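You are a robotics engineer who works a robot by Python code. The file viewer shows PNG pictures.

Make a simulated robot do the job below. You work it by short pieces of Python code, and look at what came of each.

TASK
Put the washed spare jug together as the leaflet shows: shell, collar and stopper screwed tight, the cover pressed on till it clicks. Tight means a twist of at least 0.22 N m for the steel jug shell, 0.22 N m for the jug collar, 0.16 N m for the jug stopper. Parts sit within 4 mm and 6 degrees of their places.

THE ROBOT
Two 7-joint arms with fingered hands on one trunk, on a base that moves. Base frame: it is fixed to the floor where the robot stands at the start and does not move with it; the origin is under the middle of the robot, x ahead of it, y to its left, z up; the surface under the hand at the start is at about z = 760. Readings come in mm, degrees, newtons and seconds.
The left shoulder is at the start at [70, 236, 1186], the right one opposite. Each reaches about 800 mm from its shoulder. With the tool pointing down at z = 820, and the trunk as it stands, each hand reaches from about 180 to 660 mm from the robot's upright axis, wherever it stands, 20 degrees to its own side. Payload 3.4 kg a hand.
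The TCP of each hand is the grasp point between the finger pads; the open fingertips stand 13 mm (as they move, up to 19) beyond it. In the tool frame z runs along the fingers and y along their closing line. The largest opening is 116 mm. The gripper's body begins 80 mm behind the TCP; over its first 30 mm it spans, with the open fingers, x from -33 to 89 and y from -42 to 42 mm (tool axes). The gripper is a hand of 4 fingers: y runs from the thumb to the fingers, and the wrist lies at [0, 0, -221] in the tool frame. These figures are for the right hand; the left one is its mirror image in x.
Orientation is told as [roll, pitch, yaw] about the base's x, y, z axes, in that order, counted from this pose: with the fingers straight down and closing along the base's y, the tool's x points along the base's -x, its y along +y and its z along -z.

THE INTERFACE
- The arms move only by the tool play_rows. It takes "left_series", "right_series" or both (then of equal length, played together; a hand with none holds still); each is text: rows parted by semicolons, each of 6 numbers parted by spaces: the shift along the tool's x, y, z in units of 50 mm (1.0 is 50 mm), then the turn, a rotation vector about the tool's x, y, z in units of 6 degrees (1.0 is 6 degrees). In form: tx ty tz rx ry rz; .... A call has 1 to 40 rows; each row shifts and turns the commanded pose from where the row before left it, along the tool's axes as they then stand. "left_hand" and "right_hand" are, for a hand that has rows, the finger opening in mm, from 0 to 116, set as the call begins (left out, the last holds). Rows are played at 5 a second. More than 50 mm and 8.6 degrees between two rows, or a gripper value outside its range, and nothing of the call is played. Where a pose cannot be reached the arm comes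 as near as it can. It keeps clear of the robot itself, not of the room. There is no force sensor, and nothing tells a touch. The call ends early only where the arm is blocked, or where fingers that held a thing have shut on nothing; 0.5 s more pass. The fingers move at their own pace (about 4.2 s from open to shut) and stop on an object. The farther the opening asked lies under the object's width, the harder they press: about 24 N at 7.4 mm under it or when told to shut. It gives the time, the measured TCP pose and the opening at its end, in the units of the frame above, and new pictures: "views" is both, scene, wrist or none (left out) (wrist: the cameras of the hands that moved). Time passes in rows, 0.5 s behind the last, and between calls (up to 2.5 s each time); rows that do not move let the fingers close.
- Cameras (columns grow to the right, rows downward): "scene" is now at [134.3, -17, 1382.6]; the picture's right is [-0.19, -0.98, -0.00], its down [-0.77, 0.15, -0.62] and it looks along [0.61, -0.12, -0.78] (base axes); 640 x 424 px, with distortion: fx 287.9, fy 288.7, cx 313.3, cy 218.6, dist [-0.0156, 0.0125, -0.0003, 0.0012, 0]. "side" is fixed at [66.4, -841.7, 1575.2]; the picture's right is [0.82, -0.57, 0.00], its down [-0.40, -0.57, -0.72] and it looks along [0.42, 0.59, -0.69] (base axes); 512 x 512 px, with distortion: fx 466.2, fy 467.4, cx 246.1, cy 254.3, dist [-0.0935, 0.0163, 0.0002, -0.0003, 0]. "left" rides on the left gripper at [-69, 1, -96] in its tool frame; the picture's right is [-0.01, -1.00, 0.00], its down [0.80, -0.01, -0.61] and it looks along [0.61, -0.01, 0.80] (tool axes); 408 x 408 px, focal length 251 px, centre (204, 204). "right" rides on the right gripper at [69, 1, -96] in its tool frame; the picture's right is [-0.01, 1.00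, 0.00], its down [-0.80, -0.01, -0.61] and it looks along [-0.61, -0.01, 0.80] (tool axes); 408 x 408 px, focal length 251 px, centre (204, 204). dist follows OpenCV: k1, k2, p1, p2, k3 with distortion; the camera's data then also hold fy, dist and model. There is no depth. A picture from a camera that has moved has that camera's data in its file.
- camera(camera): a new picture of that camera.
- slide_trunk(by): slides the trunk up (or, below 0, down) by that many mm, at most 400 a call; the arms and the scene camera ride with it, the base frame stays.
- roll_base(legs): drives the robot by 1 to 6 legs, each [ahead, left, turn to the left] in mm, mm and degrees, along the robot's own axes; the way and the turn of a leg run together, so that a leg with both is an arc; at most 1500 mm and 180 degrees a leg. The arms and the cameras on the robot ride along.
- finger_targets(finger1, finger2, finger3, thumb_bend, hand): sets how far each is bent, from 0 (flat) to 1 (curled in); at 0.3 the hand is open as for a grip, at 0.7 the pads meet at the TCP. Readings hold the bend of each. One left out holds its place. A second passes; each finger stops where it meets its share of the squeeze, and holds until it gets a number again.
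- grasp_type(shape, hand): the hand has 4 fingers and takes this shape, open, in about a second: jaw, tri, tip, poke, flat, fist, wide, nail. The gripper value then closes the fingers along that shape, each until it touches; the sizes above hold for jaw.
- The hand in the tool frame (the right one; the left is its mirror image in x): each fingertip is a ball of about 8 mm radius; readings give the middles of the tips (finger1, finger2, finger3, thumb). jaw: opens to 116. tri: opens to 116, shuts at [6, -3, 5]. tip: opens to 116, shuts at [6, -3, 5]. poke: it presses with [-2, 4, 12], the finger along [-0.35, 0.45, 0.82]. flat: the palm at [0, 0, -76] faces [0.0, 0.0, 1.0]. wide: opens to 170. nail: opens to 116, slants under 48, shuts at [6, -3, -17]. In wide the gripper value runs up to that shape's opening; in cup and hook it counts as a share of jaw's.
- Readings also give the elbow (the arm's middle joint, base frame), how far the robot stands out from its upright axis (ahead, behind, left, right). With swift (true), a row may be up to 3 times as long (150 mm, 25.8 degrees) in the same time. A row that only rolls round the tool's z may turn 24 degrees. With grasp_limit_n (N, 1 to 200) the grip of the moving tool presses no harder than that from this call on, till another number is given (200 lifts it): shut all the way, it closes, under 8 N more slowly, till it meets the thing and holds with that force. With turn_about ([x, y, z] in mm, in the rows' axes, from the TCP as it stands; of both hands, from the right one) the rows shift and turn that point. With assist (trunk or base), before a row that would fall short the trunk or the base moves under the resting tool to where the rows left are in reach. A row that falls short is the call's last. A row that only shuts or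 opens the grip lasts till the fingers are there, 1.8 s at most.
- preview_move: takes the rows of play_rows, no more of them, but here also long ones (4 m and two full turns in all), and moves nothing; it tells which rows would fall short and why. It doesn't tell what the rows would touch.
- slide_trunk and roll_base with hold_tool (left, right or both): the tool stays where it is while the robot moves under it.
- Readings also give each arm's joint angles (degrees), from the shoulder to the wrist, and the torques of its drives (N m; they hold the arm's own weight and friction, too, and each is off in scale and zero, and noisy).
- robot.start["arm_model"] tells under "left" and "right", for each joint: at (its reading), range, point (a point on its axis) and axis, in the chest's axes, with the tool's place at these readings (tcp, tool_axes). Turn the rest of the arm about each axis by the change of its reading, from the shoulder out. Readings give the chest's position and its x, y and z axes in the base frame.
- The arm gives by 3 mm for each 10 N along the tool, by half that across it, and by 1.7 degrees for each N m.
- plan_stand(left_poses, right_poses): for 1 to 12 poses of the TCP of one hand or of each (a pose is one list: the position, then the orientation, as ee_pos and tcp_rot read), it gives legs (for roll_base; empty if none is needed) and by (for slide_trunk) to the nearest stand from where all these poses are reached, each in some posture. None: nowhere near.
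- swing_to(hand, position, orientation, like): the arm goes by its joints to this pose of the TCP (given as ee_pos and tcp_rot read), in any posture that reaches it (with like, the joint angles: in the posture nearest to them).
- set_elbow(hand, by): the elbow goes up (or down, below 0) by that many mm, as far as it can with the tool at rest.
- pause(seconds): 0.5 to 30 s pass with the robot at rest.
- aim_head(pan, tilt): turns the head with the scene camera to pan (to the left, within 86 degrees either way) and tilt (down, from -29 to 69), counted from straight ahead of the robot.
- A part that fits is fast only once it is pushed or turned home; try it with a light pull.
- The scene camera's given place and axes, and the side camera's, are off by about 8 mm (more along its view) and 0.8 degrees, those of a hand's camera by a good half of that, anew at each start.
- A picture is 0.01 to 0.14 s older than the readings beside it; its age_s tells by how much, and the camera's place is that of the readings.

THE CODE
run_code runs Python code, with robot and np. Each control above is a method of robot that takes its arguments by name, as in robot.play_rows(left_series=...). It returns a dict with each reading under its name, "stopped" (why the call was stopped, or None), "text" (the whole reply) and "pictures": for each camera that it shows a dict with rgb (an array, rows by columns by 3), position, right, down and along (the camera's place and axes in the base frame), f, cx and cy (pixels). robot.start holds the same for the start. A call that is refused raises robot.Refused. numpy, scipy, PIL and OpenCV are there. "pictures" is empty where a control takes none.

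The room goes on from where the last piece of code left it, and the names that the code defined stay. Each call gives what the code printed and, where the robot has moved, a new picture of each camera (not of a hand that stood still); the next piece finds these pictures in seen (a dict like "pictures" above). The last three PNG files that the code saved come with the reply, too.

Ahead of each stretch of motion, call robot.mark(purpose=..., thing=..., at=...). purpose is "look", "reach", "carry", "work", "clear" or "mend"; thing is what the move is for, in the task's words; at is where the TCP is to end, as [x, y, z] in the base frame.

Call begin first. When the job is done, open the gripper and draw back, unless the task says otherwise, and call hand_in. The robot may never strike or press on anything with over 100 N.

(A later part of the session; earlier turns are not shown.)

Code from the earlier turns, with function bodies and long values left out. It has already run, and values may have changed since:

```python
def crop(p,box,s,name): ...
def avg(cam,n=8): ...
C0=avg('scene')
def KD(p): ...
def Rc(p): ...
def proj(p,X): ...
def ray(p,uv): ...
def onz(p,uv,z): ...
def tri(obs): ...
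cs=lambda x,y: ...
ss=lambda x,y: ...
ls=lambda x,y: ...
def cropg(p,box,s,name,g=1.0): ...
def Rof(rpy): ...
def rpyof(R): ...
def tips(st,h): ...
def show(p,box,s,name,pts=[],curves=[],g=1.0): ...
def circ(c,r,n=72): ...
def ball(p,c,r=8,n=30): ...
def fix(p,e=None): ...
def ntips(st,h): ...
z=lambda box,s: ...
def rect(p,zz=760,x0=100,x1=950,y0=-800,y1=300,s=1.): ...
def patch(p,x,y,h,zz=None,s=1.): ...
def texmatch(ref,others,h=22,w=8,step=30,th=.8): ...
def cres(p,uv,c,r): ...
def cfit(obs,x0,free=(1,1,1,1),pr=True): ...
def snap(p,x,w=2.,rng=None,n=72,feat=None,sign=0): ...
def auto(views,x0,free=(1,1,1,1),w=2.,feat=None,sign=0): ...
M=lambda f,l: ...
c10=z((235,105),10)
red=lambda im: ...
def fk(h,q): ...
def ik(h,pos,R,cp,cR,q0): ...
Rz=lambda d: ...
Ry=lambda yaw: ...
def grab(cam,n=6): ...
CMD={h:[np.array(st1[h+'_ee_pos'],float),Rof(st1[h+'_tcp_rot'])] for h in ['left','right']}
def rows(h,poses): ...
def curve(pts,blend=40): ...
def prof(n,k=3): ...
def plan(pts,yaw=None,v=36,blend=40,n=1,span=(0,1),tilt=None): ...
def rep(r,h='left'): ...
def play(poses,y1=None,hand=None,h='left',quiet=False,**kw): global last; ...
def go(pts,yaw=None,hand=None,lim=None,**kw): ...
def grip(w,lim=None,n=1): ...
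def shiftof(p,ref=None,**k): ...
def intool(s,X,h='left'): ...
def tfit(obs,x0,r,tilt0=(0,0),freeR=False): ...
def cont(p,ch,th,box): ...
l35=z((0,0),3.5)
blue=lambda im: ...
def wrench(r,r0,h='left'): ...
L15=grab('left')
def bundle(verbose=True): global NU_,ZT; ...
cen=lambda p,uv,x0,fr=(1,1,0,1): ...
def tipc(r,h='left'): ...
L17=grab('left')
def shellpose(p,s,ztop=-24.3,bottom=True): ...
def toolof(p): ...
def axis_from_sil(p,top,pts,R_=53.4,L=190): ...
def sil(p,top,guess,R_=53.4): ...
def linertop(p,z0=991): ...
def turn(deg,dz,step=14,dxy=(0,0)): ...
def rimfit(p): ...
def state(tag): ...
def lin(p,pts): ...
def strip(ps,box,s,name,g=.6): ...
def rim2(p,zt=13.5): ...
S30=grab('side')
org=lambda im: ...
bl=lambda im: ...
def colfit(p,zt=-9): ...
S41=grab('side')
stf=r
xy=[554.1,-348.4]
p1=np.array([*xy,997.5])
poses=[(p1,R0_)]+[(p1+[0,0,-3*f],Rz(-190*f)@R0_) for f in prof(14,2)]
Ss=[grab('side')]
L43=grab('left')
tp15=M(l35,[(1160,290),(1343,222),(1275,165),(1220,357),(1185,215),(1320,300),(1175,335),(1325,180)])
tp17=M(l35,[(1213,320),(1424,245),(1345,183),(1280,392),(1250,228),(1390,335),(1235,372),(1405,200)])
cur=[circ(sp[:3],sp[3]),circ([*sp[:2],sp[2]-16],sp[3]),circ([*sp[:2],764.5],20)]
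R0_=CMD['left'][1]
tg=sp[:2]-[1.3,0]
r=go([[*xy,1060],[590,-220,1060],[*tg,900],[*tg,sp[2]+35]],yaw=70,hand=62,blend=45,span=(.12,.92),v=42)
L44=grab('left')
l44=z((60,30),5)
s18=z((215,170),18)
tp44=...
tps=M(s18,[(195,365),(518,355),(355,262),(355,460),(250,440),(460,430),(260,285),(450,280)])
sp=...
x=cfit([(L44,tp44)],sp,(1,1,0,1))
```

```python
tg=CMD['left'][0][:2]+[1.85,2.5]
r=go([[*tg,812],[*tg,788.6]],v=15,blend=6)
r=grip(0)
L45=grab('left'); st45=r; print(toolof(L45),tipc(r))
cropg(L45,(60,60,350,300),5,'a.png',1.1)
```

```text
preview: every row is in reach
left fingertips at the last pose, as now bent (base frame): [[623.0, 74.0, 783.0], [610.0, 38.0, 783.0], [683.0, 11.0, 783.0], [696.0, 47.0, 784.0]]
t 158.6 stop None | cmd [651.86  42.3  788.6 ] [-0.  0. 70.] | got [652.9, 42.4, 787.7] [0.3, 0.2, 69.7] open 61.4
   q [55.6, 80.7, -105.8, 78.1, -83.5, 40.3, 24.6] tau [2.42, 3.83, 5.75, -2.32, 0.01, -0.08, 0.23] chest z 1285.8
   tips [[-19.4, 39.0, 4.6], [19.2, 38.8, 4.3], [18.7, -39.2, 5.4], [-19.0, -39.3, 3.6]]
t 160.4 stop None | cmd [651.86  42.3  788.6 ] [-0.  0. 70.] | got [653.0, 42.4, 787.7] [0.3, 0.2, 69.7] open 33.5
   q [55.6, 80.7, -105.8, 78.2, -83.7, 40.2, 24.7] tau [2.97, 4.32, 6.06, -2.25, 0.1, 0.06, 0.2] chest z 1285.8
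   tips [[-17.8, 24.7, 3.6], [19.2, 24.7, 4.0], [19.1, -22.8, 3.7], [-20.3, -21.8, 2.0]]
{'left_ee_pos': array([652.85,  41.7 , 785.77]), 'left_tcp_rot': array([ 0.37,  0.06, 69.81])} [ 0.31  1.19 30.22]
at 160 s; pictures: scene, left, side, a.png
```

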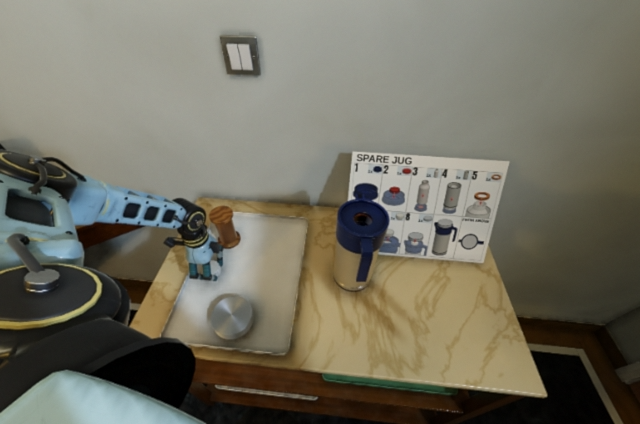

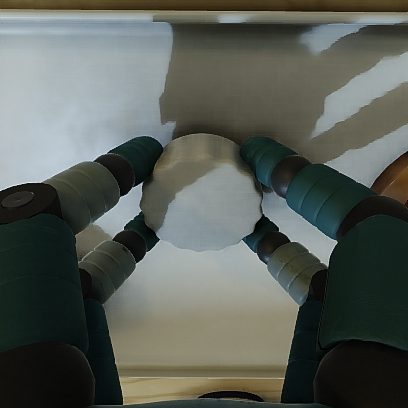

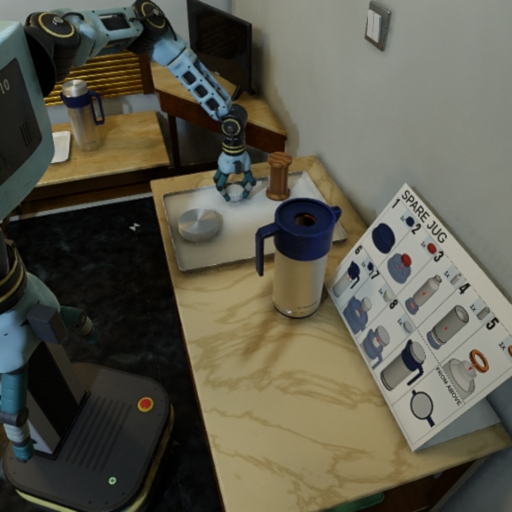

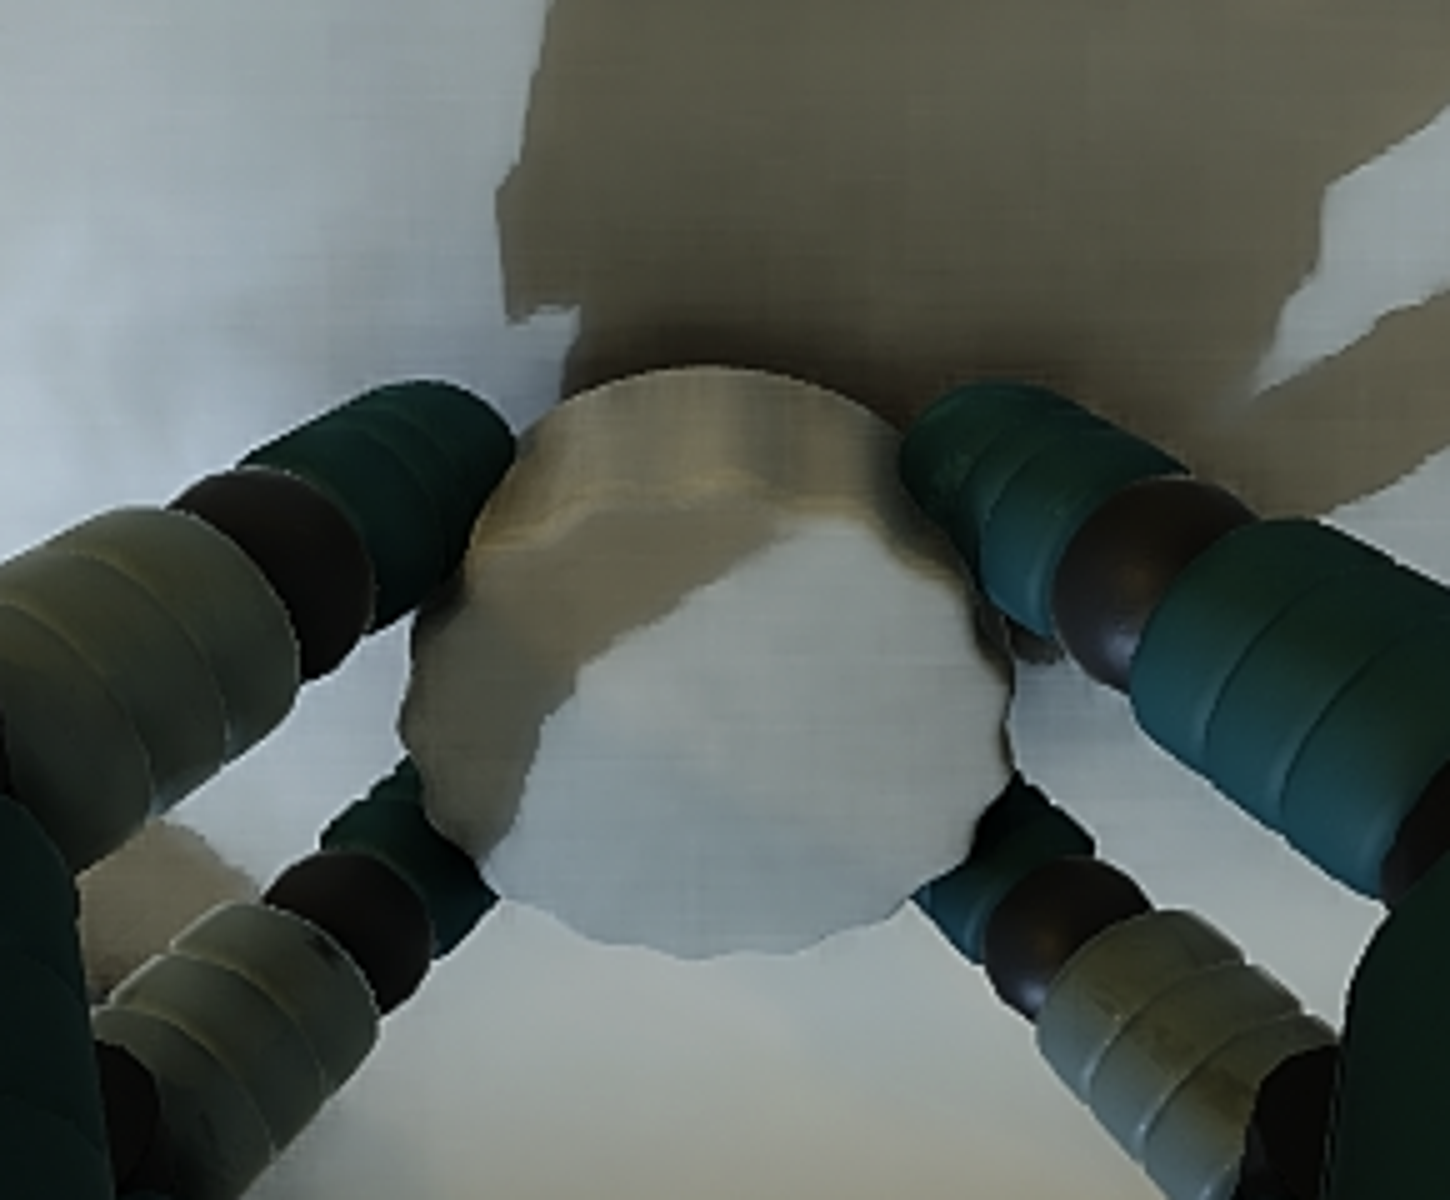

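```python
l45=z((60,60),5)
tp45=M(l45,[(398,725),(1016,765),(700,961),(800,952),(600,943),(895,917),(500,898),(425,815),(975,850),(735,480),(620,492),(850,505),(1013,680),(412,635)])
x=tfit([(L45,tp45)],[652,42,793],25.7); print(intool(toolof(L45),x[:3]))
x=cfit([(L45,tp45)],[652,42,793,25.7],(1,1,1,0)); print(intool(toolof(L45),x[:3]))
robot.mark(purpose='carry',thing='jug stopper',at=[554.5,-347.8,1018])
r=go([[*tg,900],[580,-220,1068],[554.1,-348,1068],[554.1,-348,1030]],yaw=165,v=38,blend=45,span=(.2,.9))
L46=grab('left'); st46=r; S46=grab('side'); C46=grab('scene'); s=toolof(L46); print(s)
xc=auto([(L46,[(115,150),(185,215),(310,325),(5,20)])],[554.5,-347.8,1009,58.7],(1,1,1,0),feat=bl,sign=-1,w=6); print(intool(s,xc[:3]))
show(fix(L46),(60,10,350,300),5,'a.png',[],[circ(xc[:3],xc[3]),circ(xc[:3]-[0,0,8.5],22.2)],g=.6)
```

```text
tfit [652.09  42.17 794.33   0.77  -1.06] rms 0.34
[-0.17  0.93 -8.56]
[652.05  41.75 793.78  25.7 ] rms 0.46 n 14
[ 0.23  0.82 -8.  ]
preview: every row is in reach
left fingertips at the last pose, as now bent (base frame): [[529.0, -365.0, 1025.0], [566.0, -376.0, 1025.0], [578.0, -330.0, 1025.0], [541.0, -321.0, 1026.0]]
t 165.5 stop None | cmd [ 554.1 -348.  1030. ] [  0.  -0. 165.] | got [554.8, -345.6, 1028.8] [0.1, -0.2, 164.7] open 33.5
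   q [81.3, 39.3, -83.0, 78.6, -96.7, 89.9, 163.3] tau [7.88, -0.29, 8.65, -0.35, 0.06, -0.04, 0.24] chest z 1285.4
   tips [[-17.8, 24.7, 3.6], [19.6, 23.5, 3.9], [19.1, -22.8, 3.7], [-20.3, -21.8, 2.0]]
{'left_ee_pos': array([ 554.24, -348.05, 1028.87]), 'left_tcp_rot': array([  0.16,  -0.18, 164.75])}
[ 553.88 -348.88 1009.19   58.7 ] rms 0.15 n 19
[-0.06  0.84 19.69]
at 166 s; pictures: scene, left, side, a.png
```

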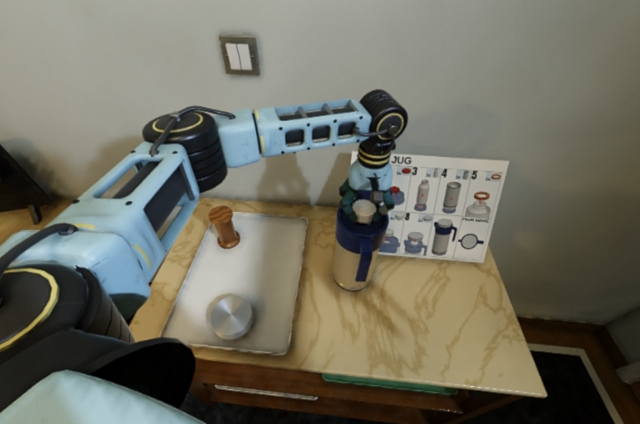

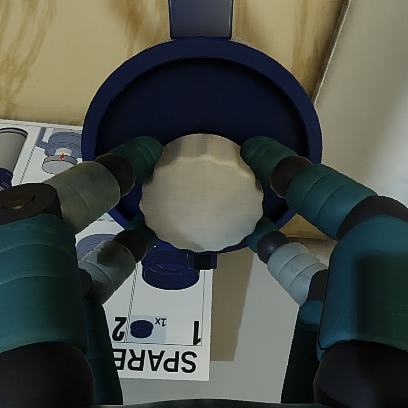

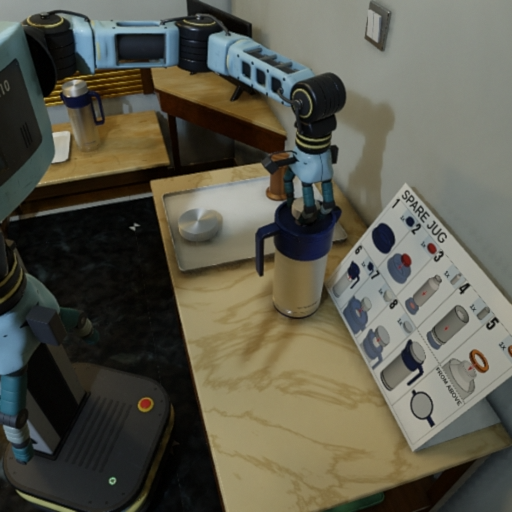

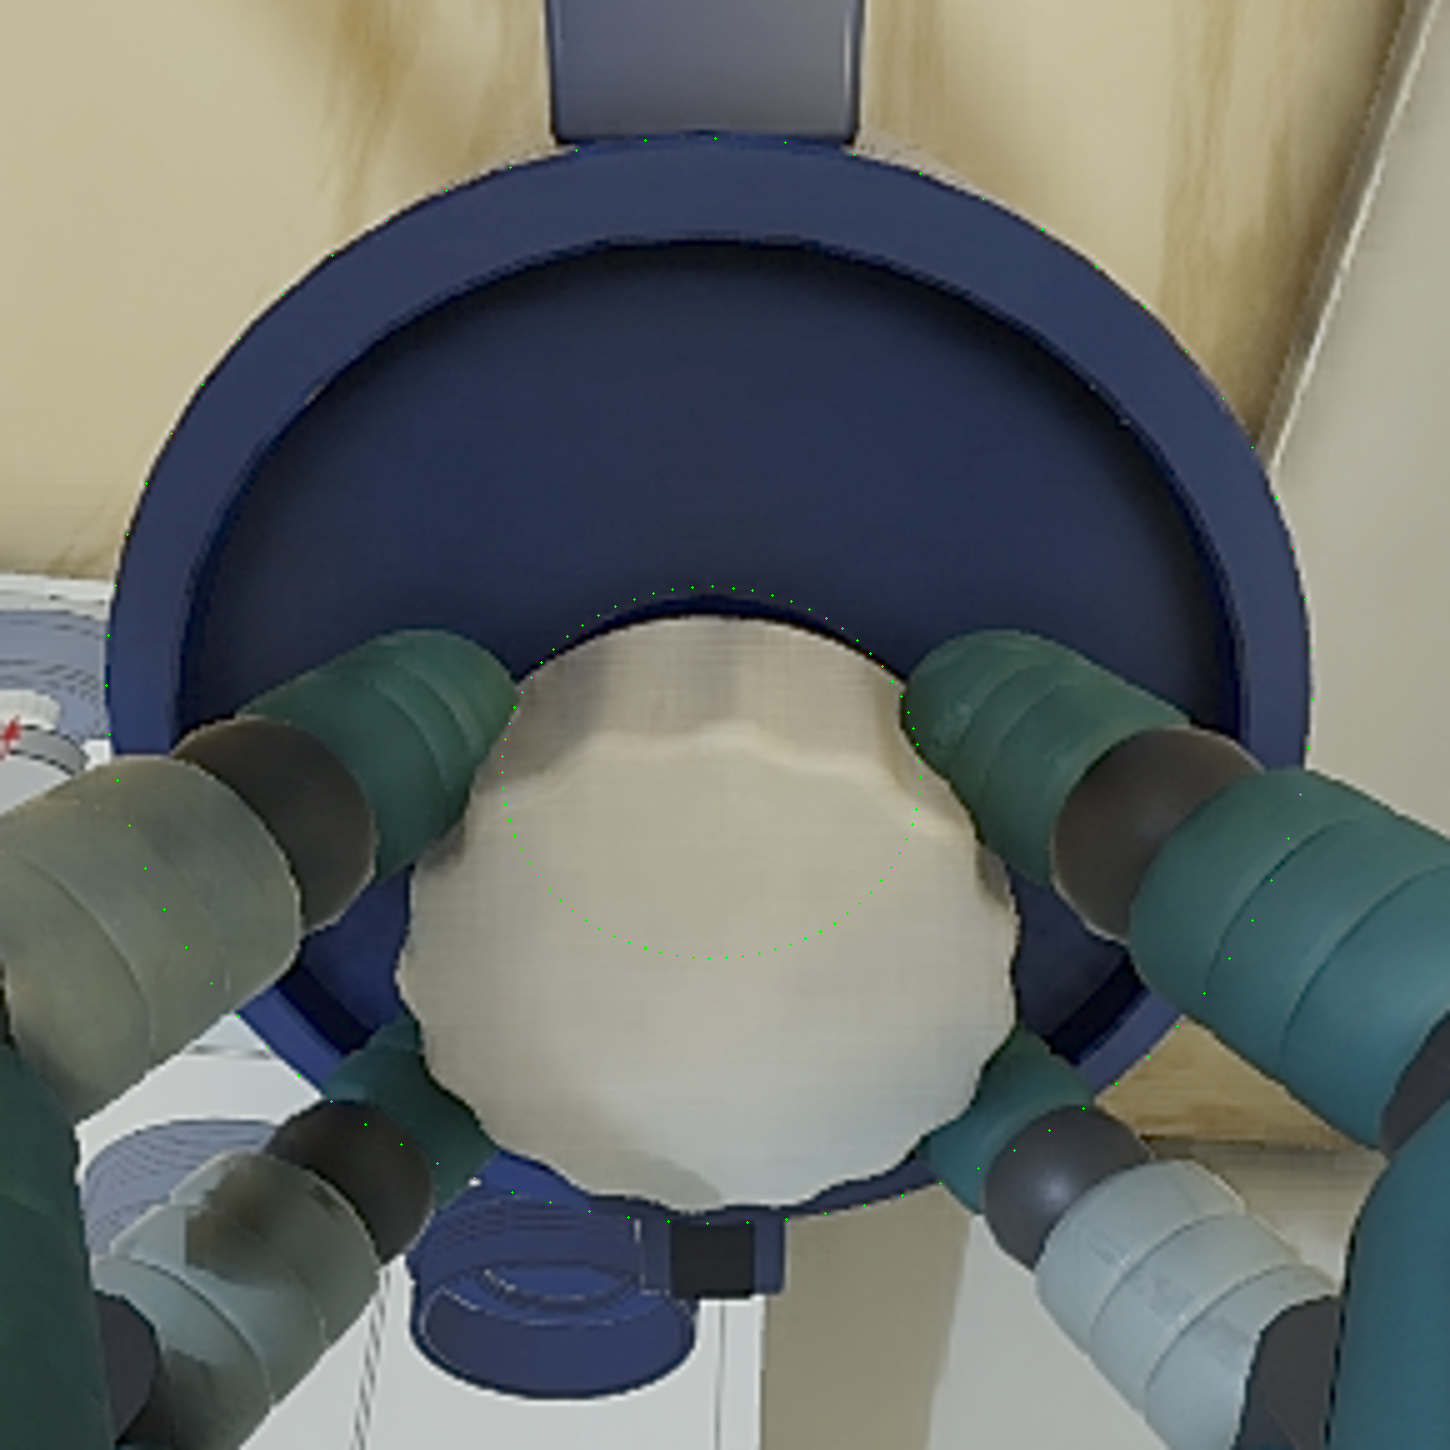

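```python
for zc in (1018.5,1015.5,1013):
    r=go([[554.15,-348,zc]],v=5,n=2); F=wrench(r,st46); print(F)
    if F[2]>3: break
def colrel(p,zt):
    s=toolof(p); yw=s['left_tcp_rot'][2]; x=np.r_[s['left_ee_pos']-[0,0,zt],58.7]
    al=[a for a in list(range(-60,61,3))+list(range(118,132,3))+list(range(-130,-117,3)) if min(abs((yw+a-HA+180)%360-180),abs((yw+a-HA)%360-180))>16]
    rg=[(round((yw+a)/3)*3-.5,round((yw+a)/3)*3+.5) for a in al]
    for w in (7,4,2): x=cfit([(p,snap(p,x,w,rg,n=120,feat=bl,sign=-1))],x,(1,1,1,0),False)
    print(s,'collar',x[:3],'in tool',intool(s,x[:3])); return x
HA=166
L47=grab('left'); st47=r; xc=colrel(L47,9)
show(fix(L47),(60,10,350,300),5,'a.png',[],[circ(xc[:3],xc[3])],g=.6)
```

```text
preview: every row is in reach
left fingertips at the last pose, as now bent (base frame): [[529.0, -365.0, 1014.0], [566.0, -375.0, 1014.0], [578.0, -330.0, 1014.0], [541.0, -321.0, 1015.0]]
t 167.0 stop None | cmd [ 554.15 -348.   1018.5 ] [  0.  -0. 165.] | got [554.6, -347.4, 1017.8] [0.3, -0.2, 164.6] open 33.9
   q [80.3, 39.3, -83.4, 78.5, -97.4, 88.6, 163.4] tau [7.62, -0.99, 7.93, -0.58, 0.37, 0.39, 0.2] chest z 1285.4
   tips [[-17.8, 24.7, 3.6], [19.6, 23.5, 3.9], [19.1, -22.8, 3.7], [-19.3, -23.3, 4.2]]
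[ 1.49 -1.72 -0.12]
preview: every row is in reach
left fingertips at the last pose, as now bent (base frame): [[529.0, -365.0, 1011.0], [566.0, -375.0, 1011.0], [578.0, -330.0, 1011.0], [542.0, -320.0, 1011.0]]
t 168.0 stop None | cmd [ 554.15 -348.   1015.5 ] [  0.  -0. 165.] | got [554.4, -347.5, 1017.4] [0.3, -0.1, 164.6] open 33.9
   q [80.3, 39.1, -83.4, 78.3, -97.5, 88.5, 163.3] tau [5.62, -1.26, 5.26, -0.95, 0.51, 0.2, 0.15] chest z 1285.2
   tips [[-17.8, 24.7, 3.6], [19.6, 23.5, 3.9], [19.1, -22.8, 3.7], [-19.3, -23.3, 4.2]]
[ 1.8  -0.96  5.64]
{'left_ee_pos': array([ 555.37, -347.88, 1018.87]), 'left_tcp_rot': array([  0.41,  -0.03, 164.7 ])} collar [ 555.3  -348.23 1009.26] in tool [0.03 0.29 9.61]
at 168 s; pictures: scene, left, side, a.png
```

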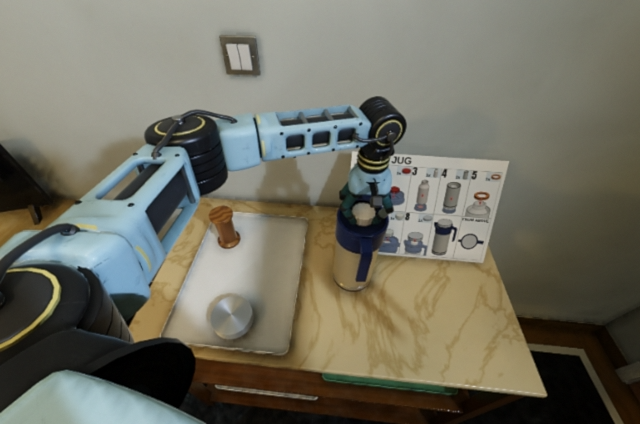

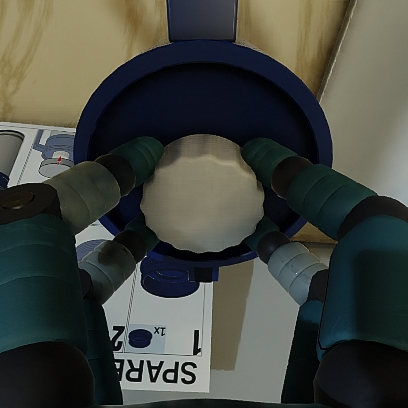

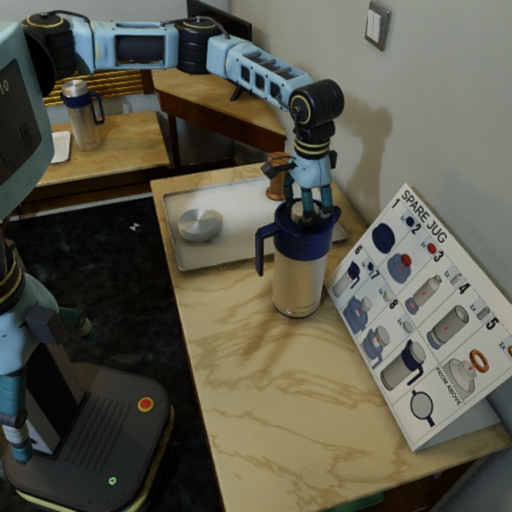

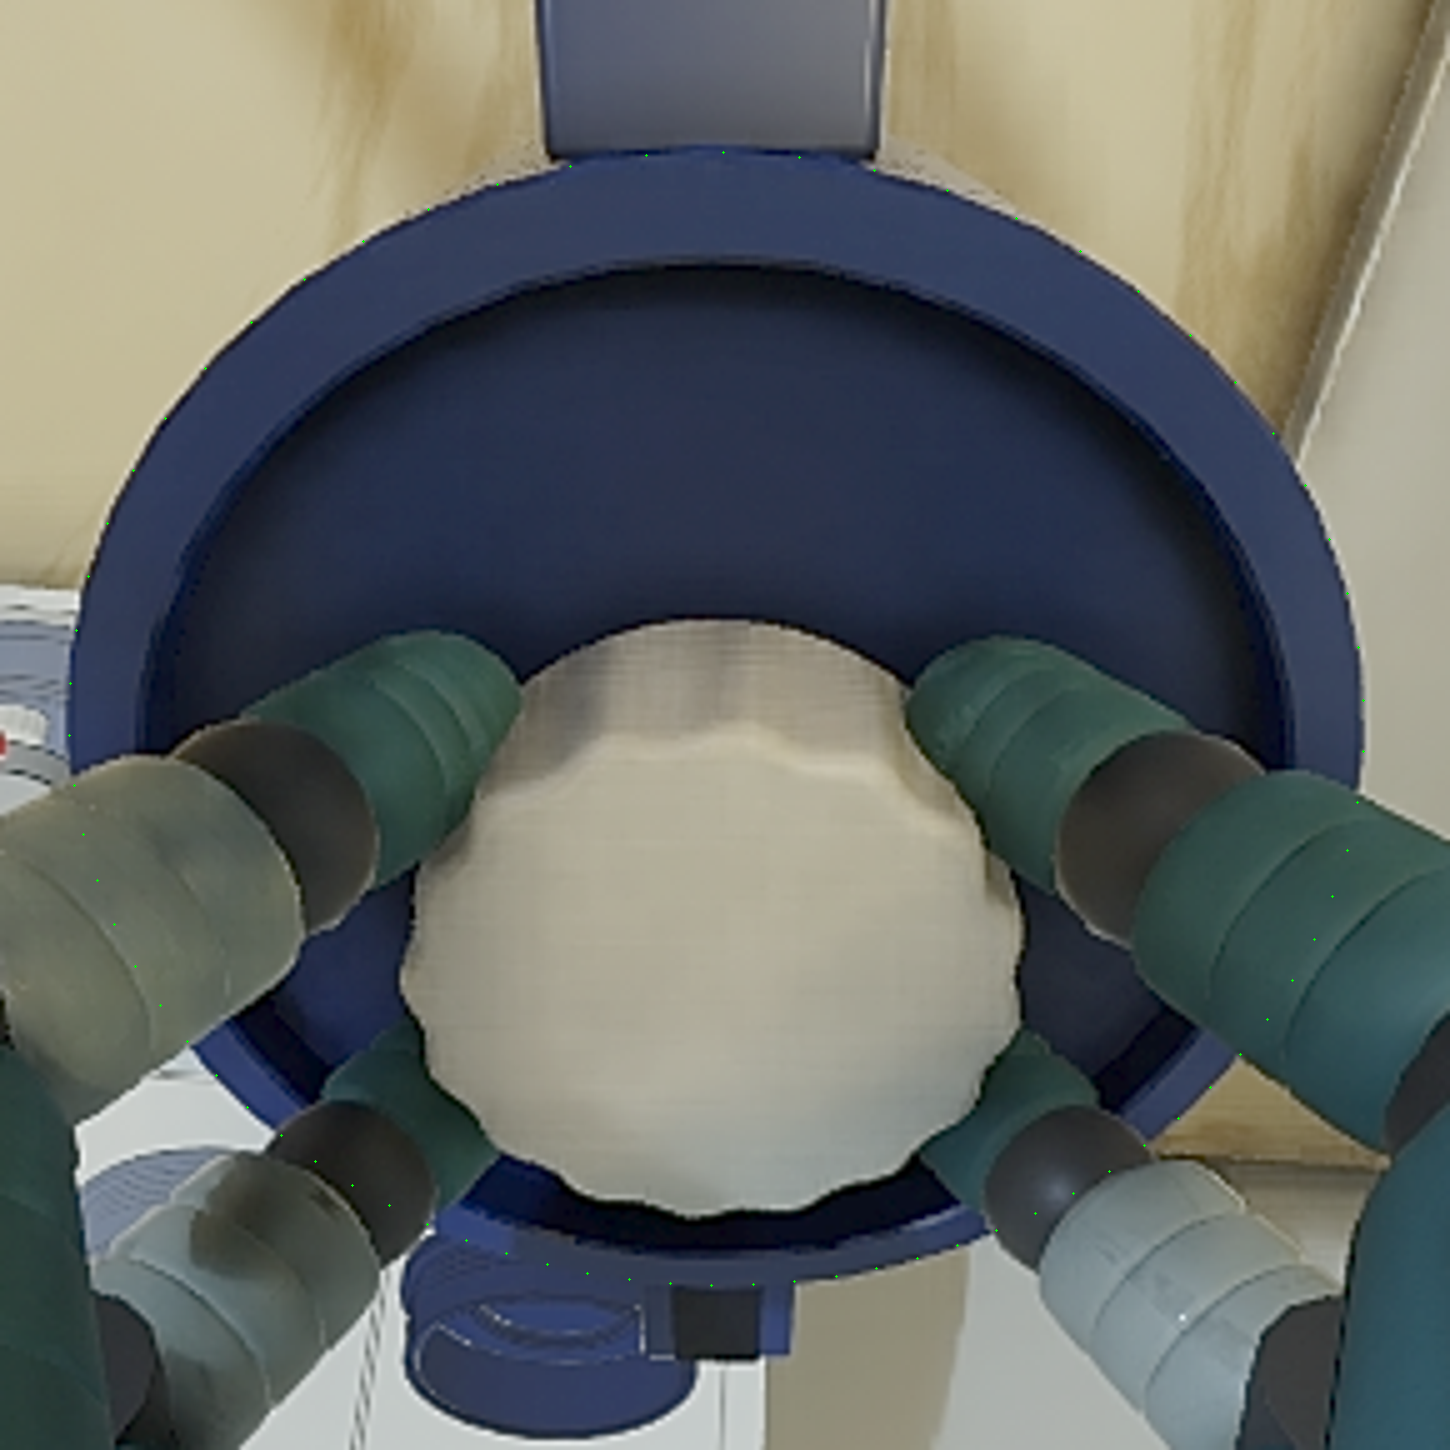

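```python
robot.mark(purpose='work',thing='jug stopper',at=[554.3,-348,1012])
r=turn(240,-2.9,step=16,dxy=(0,-.2)); print(wrench(r,st46))
if r['left_joint torques'][6]>0.03:
    r=turn(89,-1.1,step=14); print(wrench(r,st46))
L48=grab('left'); st48=r; xc=colrel(L48,6); S48=grab('side')
show(fix(L48),(60,10,350,300),4,'a.png',[],[circ(xc[:3],xc[3])],g=.6)
strip([S46,S48],(252,180,352,325),6,'b.png')
```

```text
t 172.1 stop None | cmd [ 554.15 -348.2  1012.6 ] [ -0.  -0. -75.] | got [554.5, -347.1, 1015.2] [0.3, 0.1, -75.2] open 33.9
   q [84.5, 39.1, -90.2, 78.2, -93.7, 85.5, -76.2] tau [4.92, -0.76, 5.23, -1.08, 0.38, 0.26, 0.15] chest z 1285.3
   tips [[-17.8, 24.7, 3.6], [19.6, 23.5, 3.9], [19.1, -22.8, 3.7], [-19.3, -23.3, 4.2]]
[ 1.12 -1.33  6.62]
t 174.4 stop None | cmd [ 554.15 -348.2  1011.5 ] [   0.   -0. -164.] | got [554.5, -347.2, 1014.8] [0.0, 0.1, -163.5] open 33.9
   q [84.5, 38.9, -90.3, 77.7, -93.4, 85.4, -164.9] tau [4.76, -0.38, 4.3, -0.8, 0.1, 0.23, -0.08] chest z 1286.0
   tips [[-17.8, 24.7, 3.6], [19.6, 23.5, 3.9], [18.7, -24.3, 4.3], [-19.3, -23.3, 4.2]]
[ 0.06 -1.24  7.98]
{'left_ee_pos': array([ 553.3 , -346.79, 1016.03]), 'left_tcp_rot': array([  -0.05,   -0.06, -163.46])} collar [ 553.45 -347.06 1009.65] in tool [0.07 0.31 6.38]
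at 174 s; pictures: scene, left, side, a.png, b.png
```

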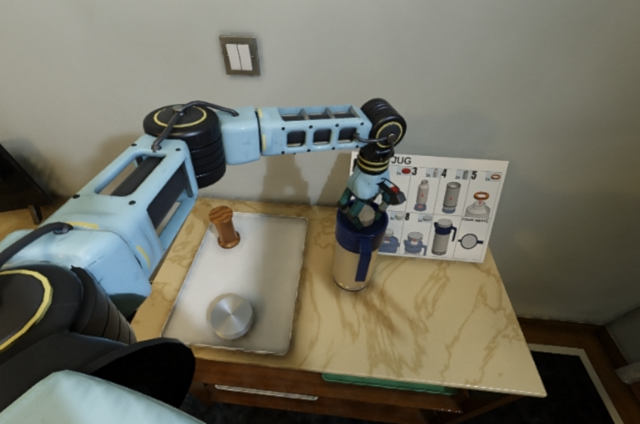

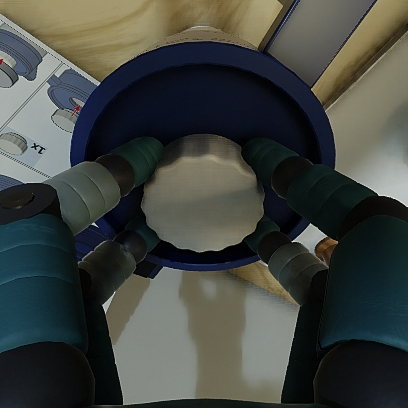

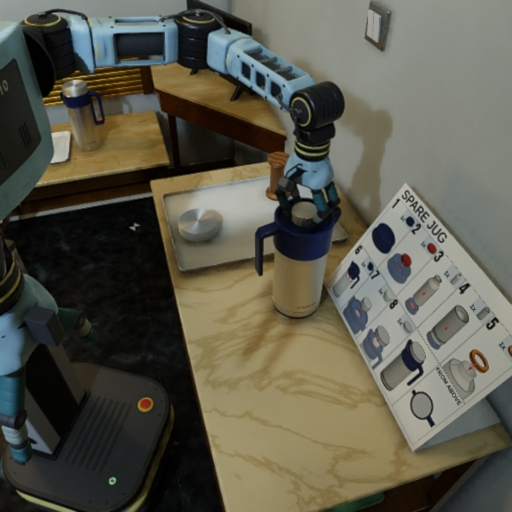

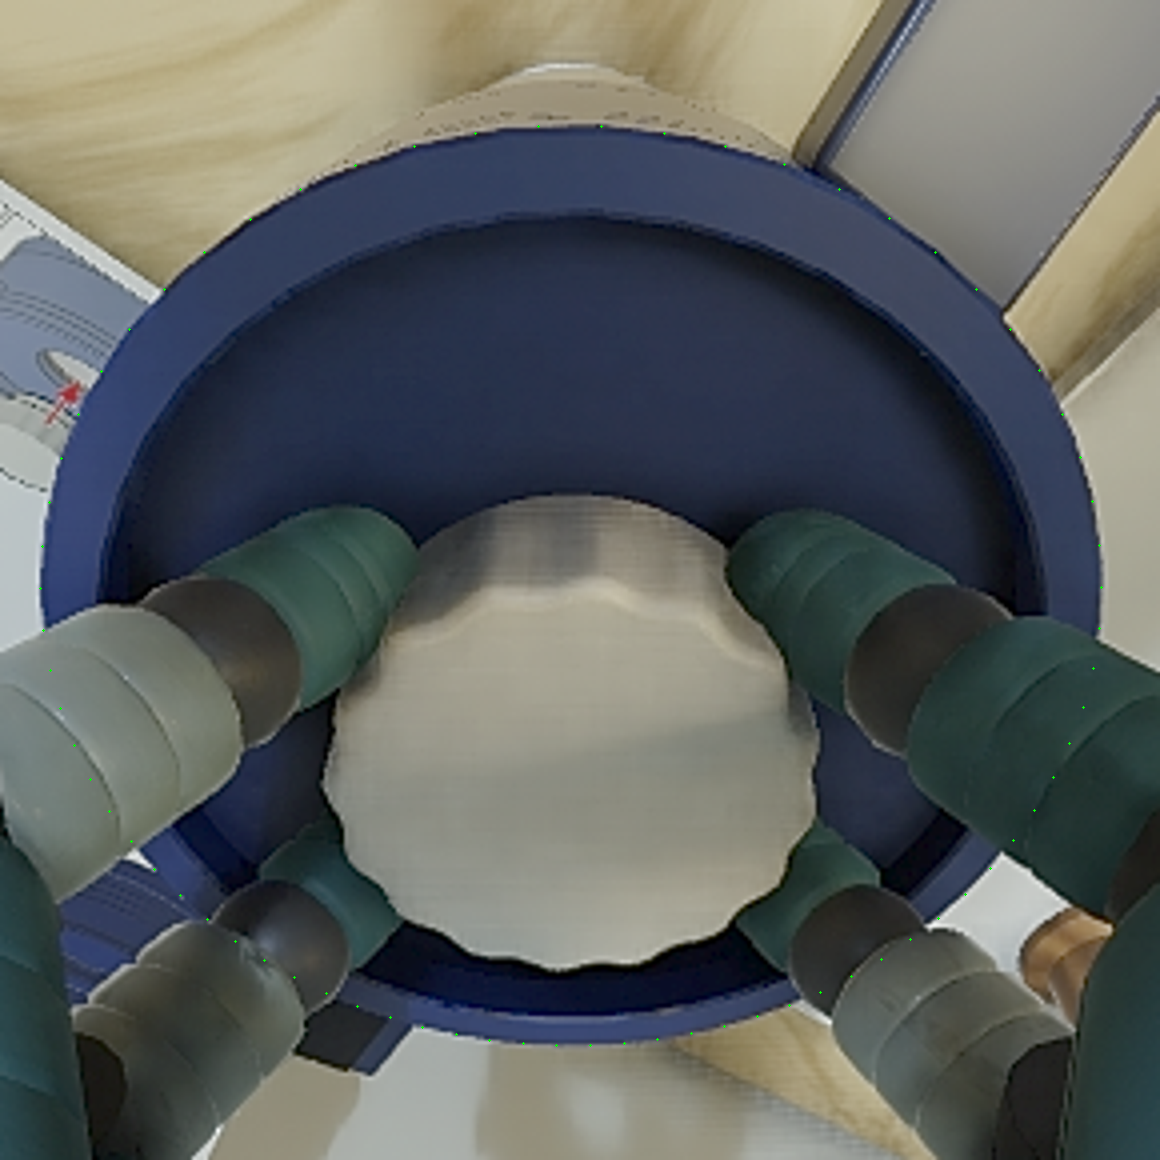

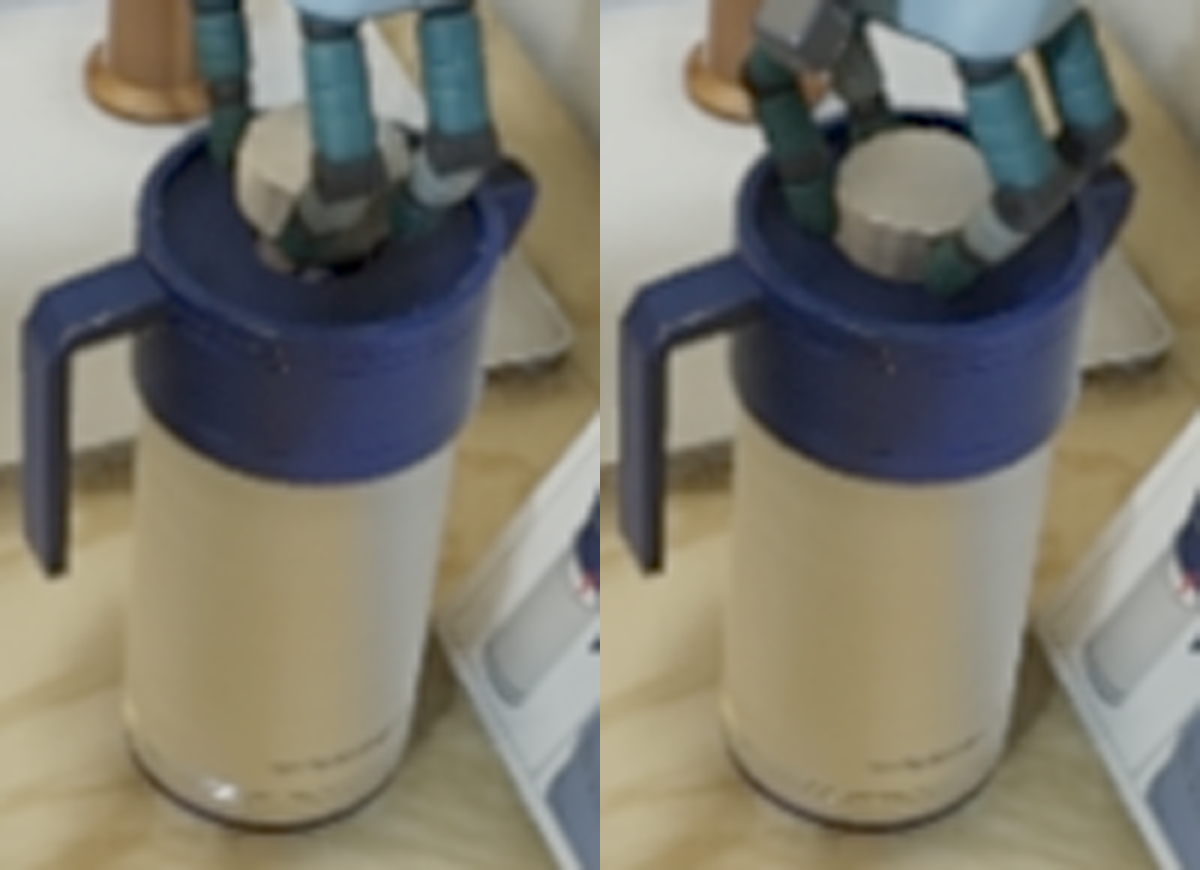

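```python
R0_=CMD['left'][1]; xy=[554.15,-348.1]
r=play([(np.array([*xy,zz]),R0_) for zz in (1014.,1015.5,1016.5)],None,52,quiet=True)
assert r['left_opening']>44
poses=[(np.array([*xy,1020.5]),R0_)]+[(np.array([*xy,1020.5]),Rz(254*f)@R0_) for f in prof(13,2)]
r=play(poses,90,quiet=True); stf=r
L49=grab('left'); xc=colrel(L49,10.5)
show(fix(L49),(60,10,350,300),5,'a.png',[],[circ(xc[:3],xc[3])],g=.6)
```

```text
t 175.6 stop None | cmd [ 554.15 -348.1  1016.5 ] [   0.   -0. -164.] | got [554.5, -346.8, 1015.4] [-0.3, -0.2, -164.2] open 54.3
   q [84.6, 39.1, -90.2, 78.1, -93.3, 85.7, -165.3] tau [8.13, -0.66, 8.91, -1.09, 0.17, 0.02, 0.19] chest z 1285.6
   tips [[-18.8, 36.2, 5.3], [18.9, 36.2, 4.7], [19.0, -35.7, 5.4], [-19.1, -34.6, 5.0]]
t 179.1 stop None | cmd [ 554.15 -348.1  1020.5 ] [ 0.  0. 90.] | got [553.1, -346.1, 1018.6] [0.0, -0.1, 89.7] open 52.0
   q [82.7, 39.4, -86.8, 78.6, -95.3, 87.5, 88.7] tau [8.35, -0.81, 8.73, -1.06, 0.17, 0.08, 0.15] chest z 1285.4
   tips [[-19.3, 33.8, 4.9], [19.0, 34.2, 4.7], [19.3, -35.4, 3.9], [-19.1, -34.6, 5.0]]
{'left_ee_pos': array([ 553.6 , -346.79, 1019.57]), 'left_tcp_rot': array([ 0.07, -0.19, 89.8 ])} collar [ 553.37 -347.87 1009.47] in tool [ 1.12  0.21 10.1 ]
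at 179 s; pictures: scene, left, side, a.png
```

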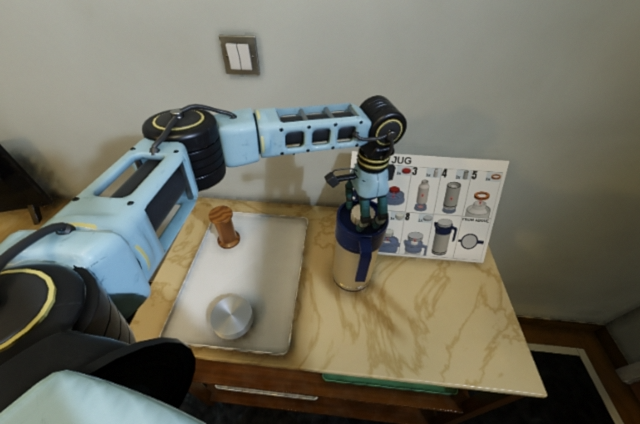

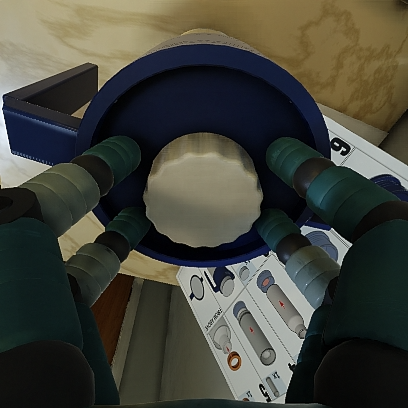

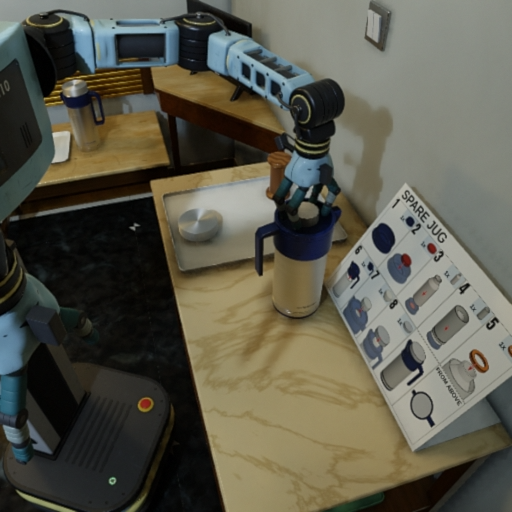

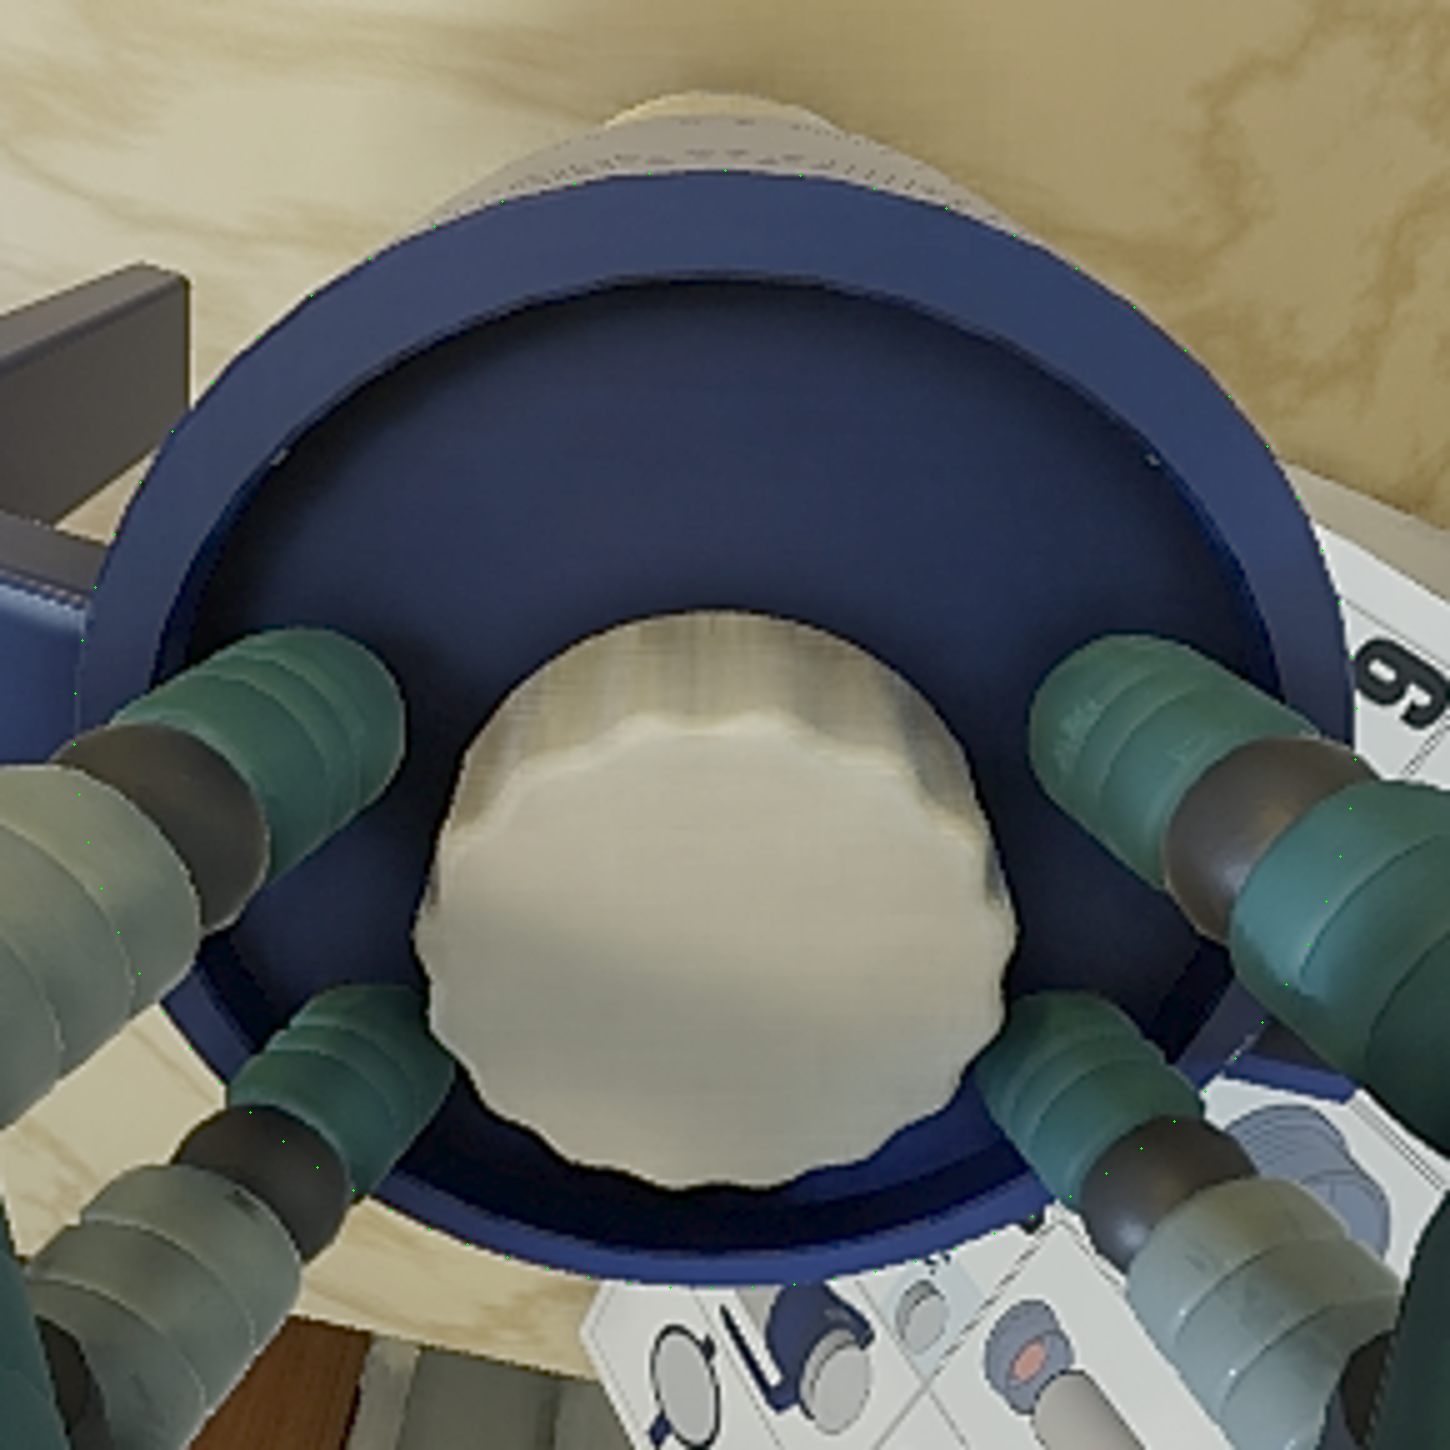

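```python
R0_=CMD['left'][1]; xy=[554.0,-349.0]
r=play([(np.array([*xy,1020.8]),R0_)]*4,None,0,quiet=True)
L50a=grab('left')
p1=np.array([*xy,1017.3])
r=play([(p1,R0_)]+[(p1,Rz(-a)@R0_) for a in (3,7,9)],81,quiet=True); print(wrench(r,stf))
L50=grab('left'); xc=colrel(L50,10); S50=grab('side')
strip([L50a,L50],(110,100,300,270),4,'a.png',.7)
strip([S48,S50],(252,180,352,325),6,'b.png')
```

```text
t 181.0 stop None | cmd [ 554.  -349.  1020.8] [ 0.  0. 90.] | got [553.7, -347.2, 1019.0] [0.1, -0.1, 89.7] open 33.4
   q [82.7, 39.2, -86.8, 78.4, -95.3, 87.4, 88.5] tau [8.23, -1.11, 9.11, -0.76, 0.15, 0.08, 0.2] chest z 1285.4
   tips [[-18.6, 24.4, 4.1], [19.0, 24.5, 3.7], [19.2, -23.9, 4.2], [-18.1, -22.6, 4.6]]
t 182.2 stop None | cmd [ 554.  -349.  1017.3] [ 0.  0. 81.] | got [554.0, -347.0, 1018.5] [0.1, 0.1, 81.0] open 33.4
   q [82.5, 39.2, -86.8, 78.1, -95.2, 87.2, 79.6] tau [6.33, 0.15, 6.12, -1.34, -0.08, 0.3, 0.15] chest z 1285.0
   tips [[-18.3, 22.5, 3.6], [19.0, 24.5, 3.7], [19.2, -23.9, 4.2], [-19.0, -21.1, 4.3]]
[-1.15 -1.13  5.08]
{'left_ee_pos': array([ 553.81, -347.31, 1019.91]), 'left_tcp_rot': array([ 0.21,  0.01, 81.04])} collar [ 553.43 -347.43 1010.45] in tool [0.18 0.32 9.46]
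at 182 s; pictures: scene, left, side, a.png, b.png
```

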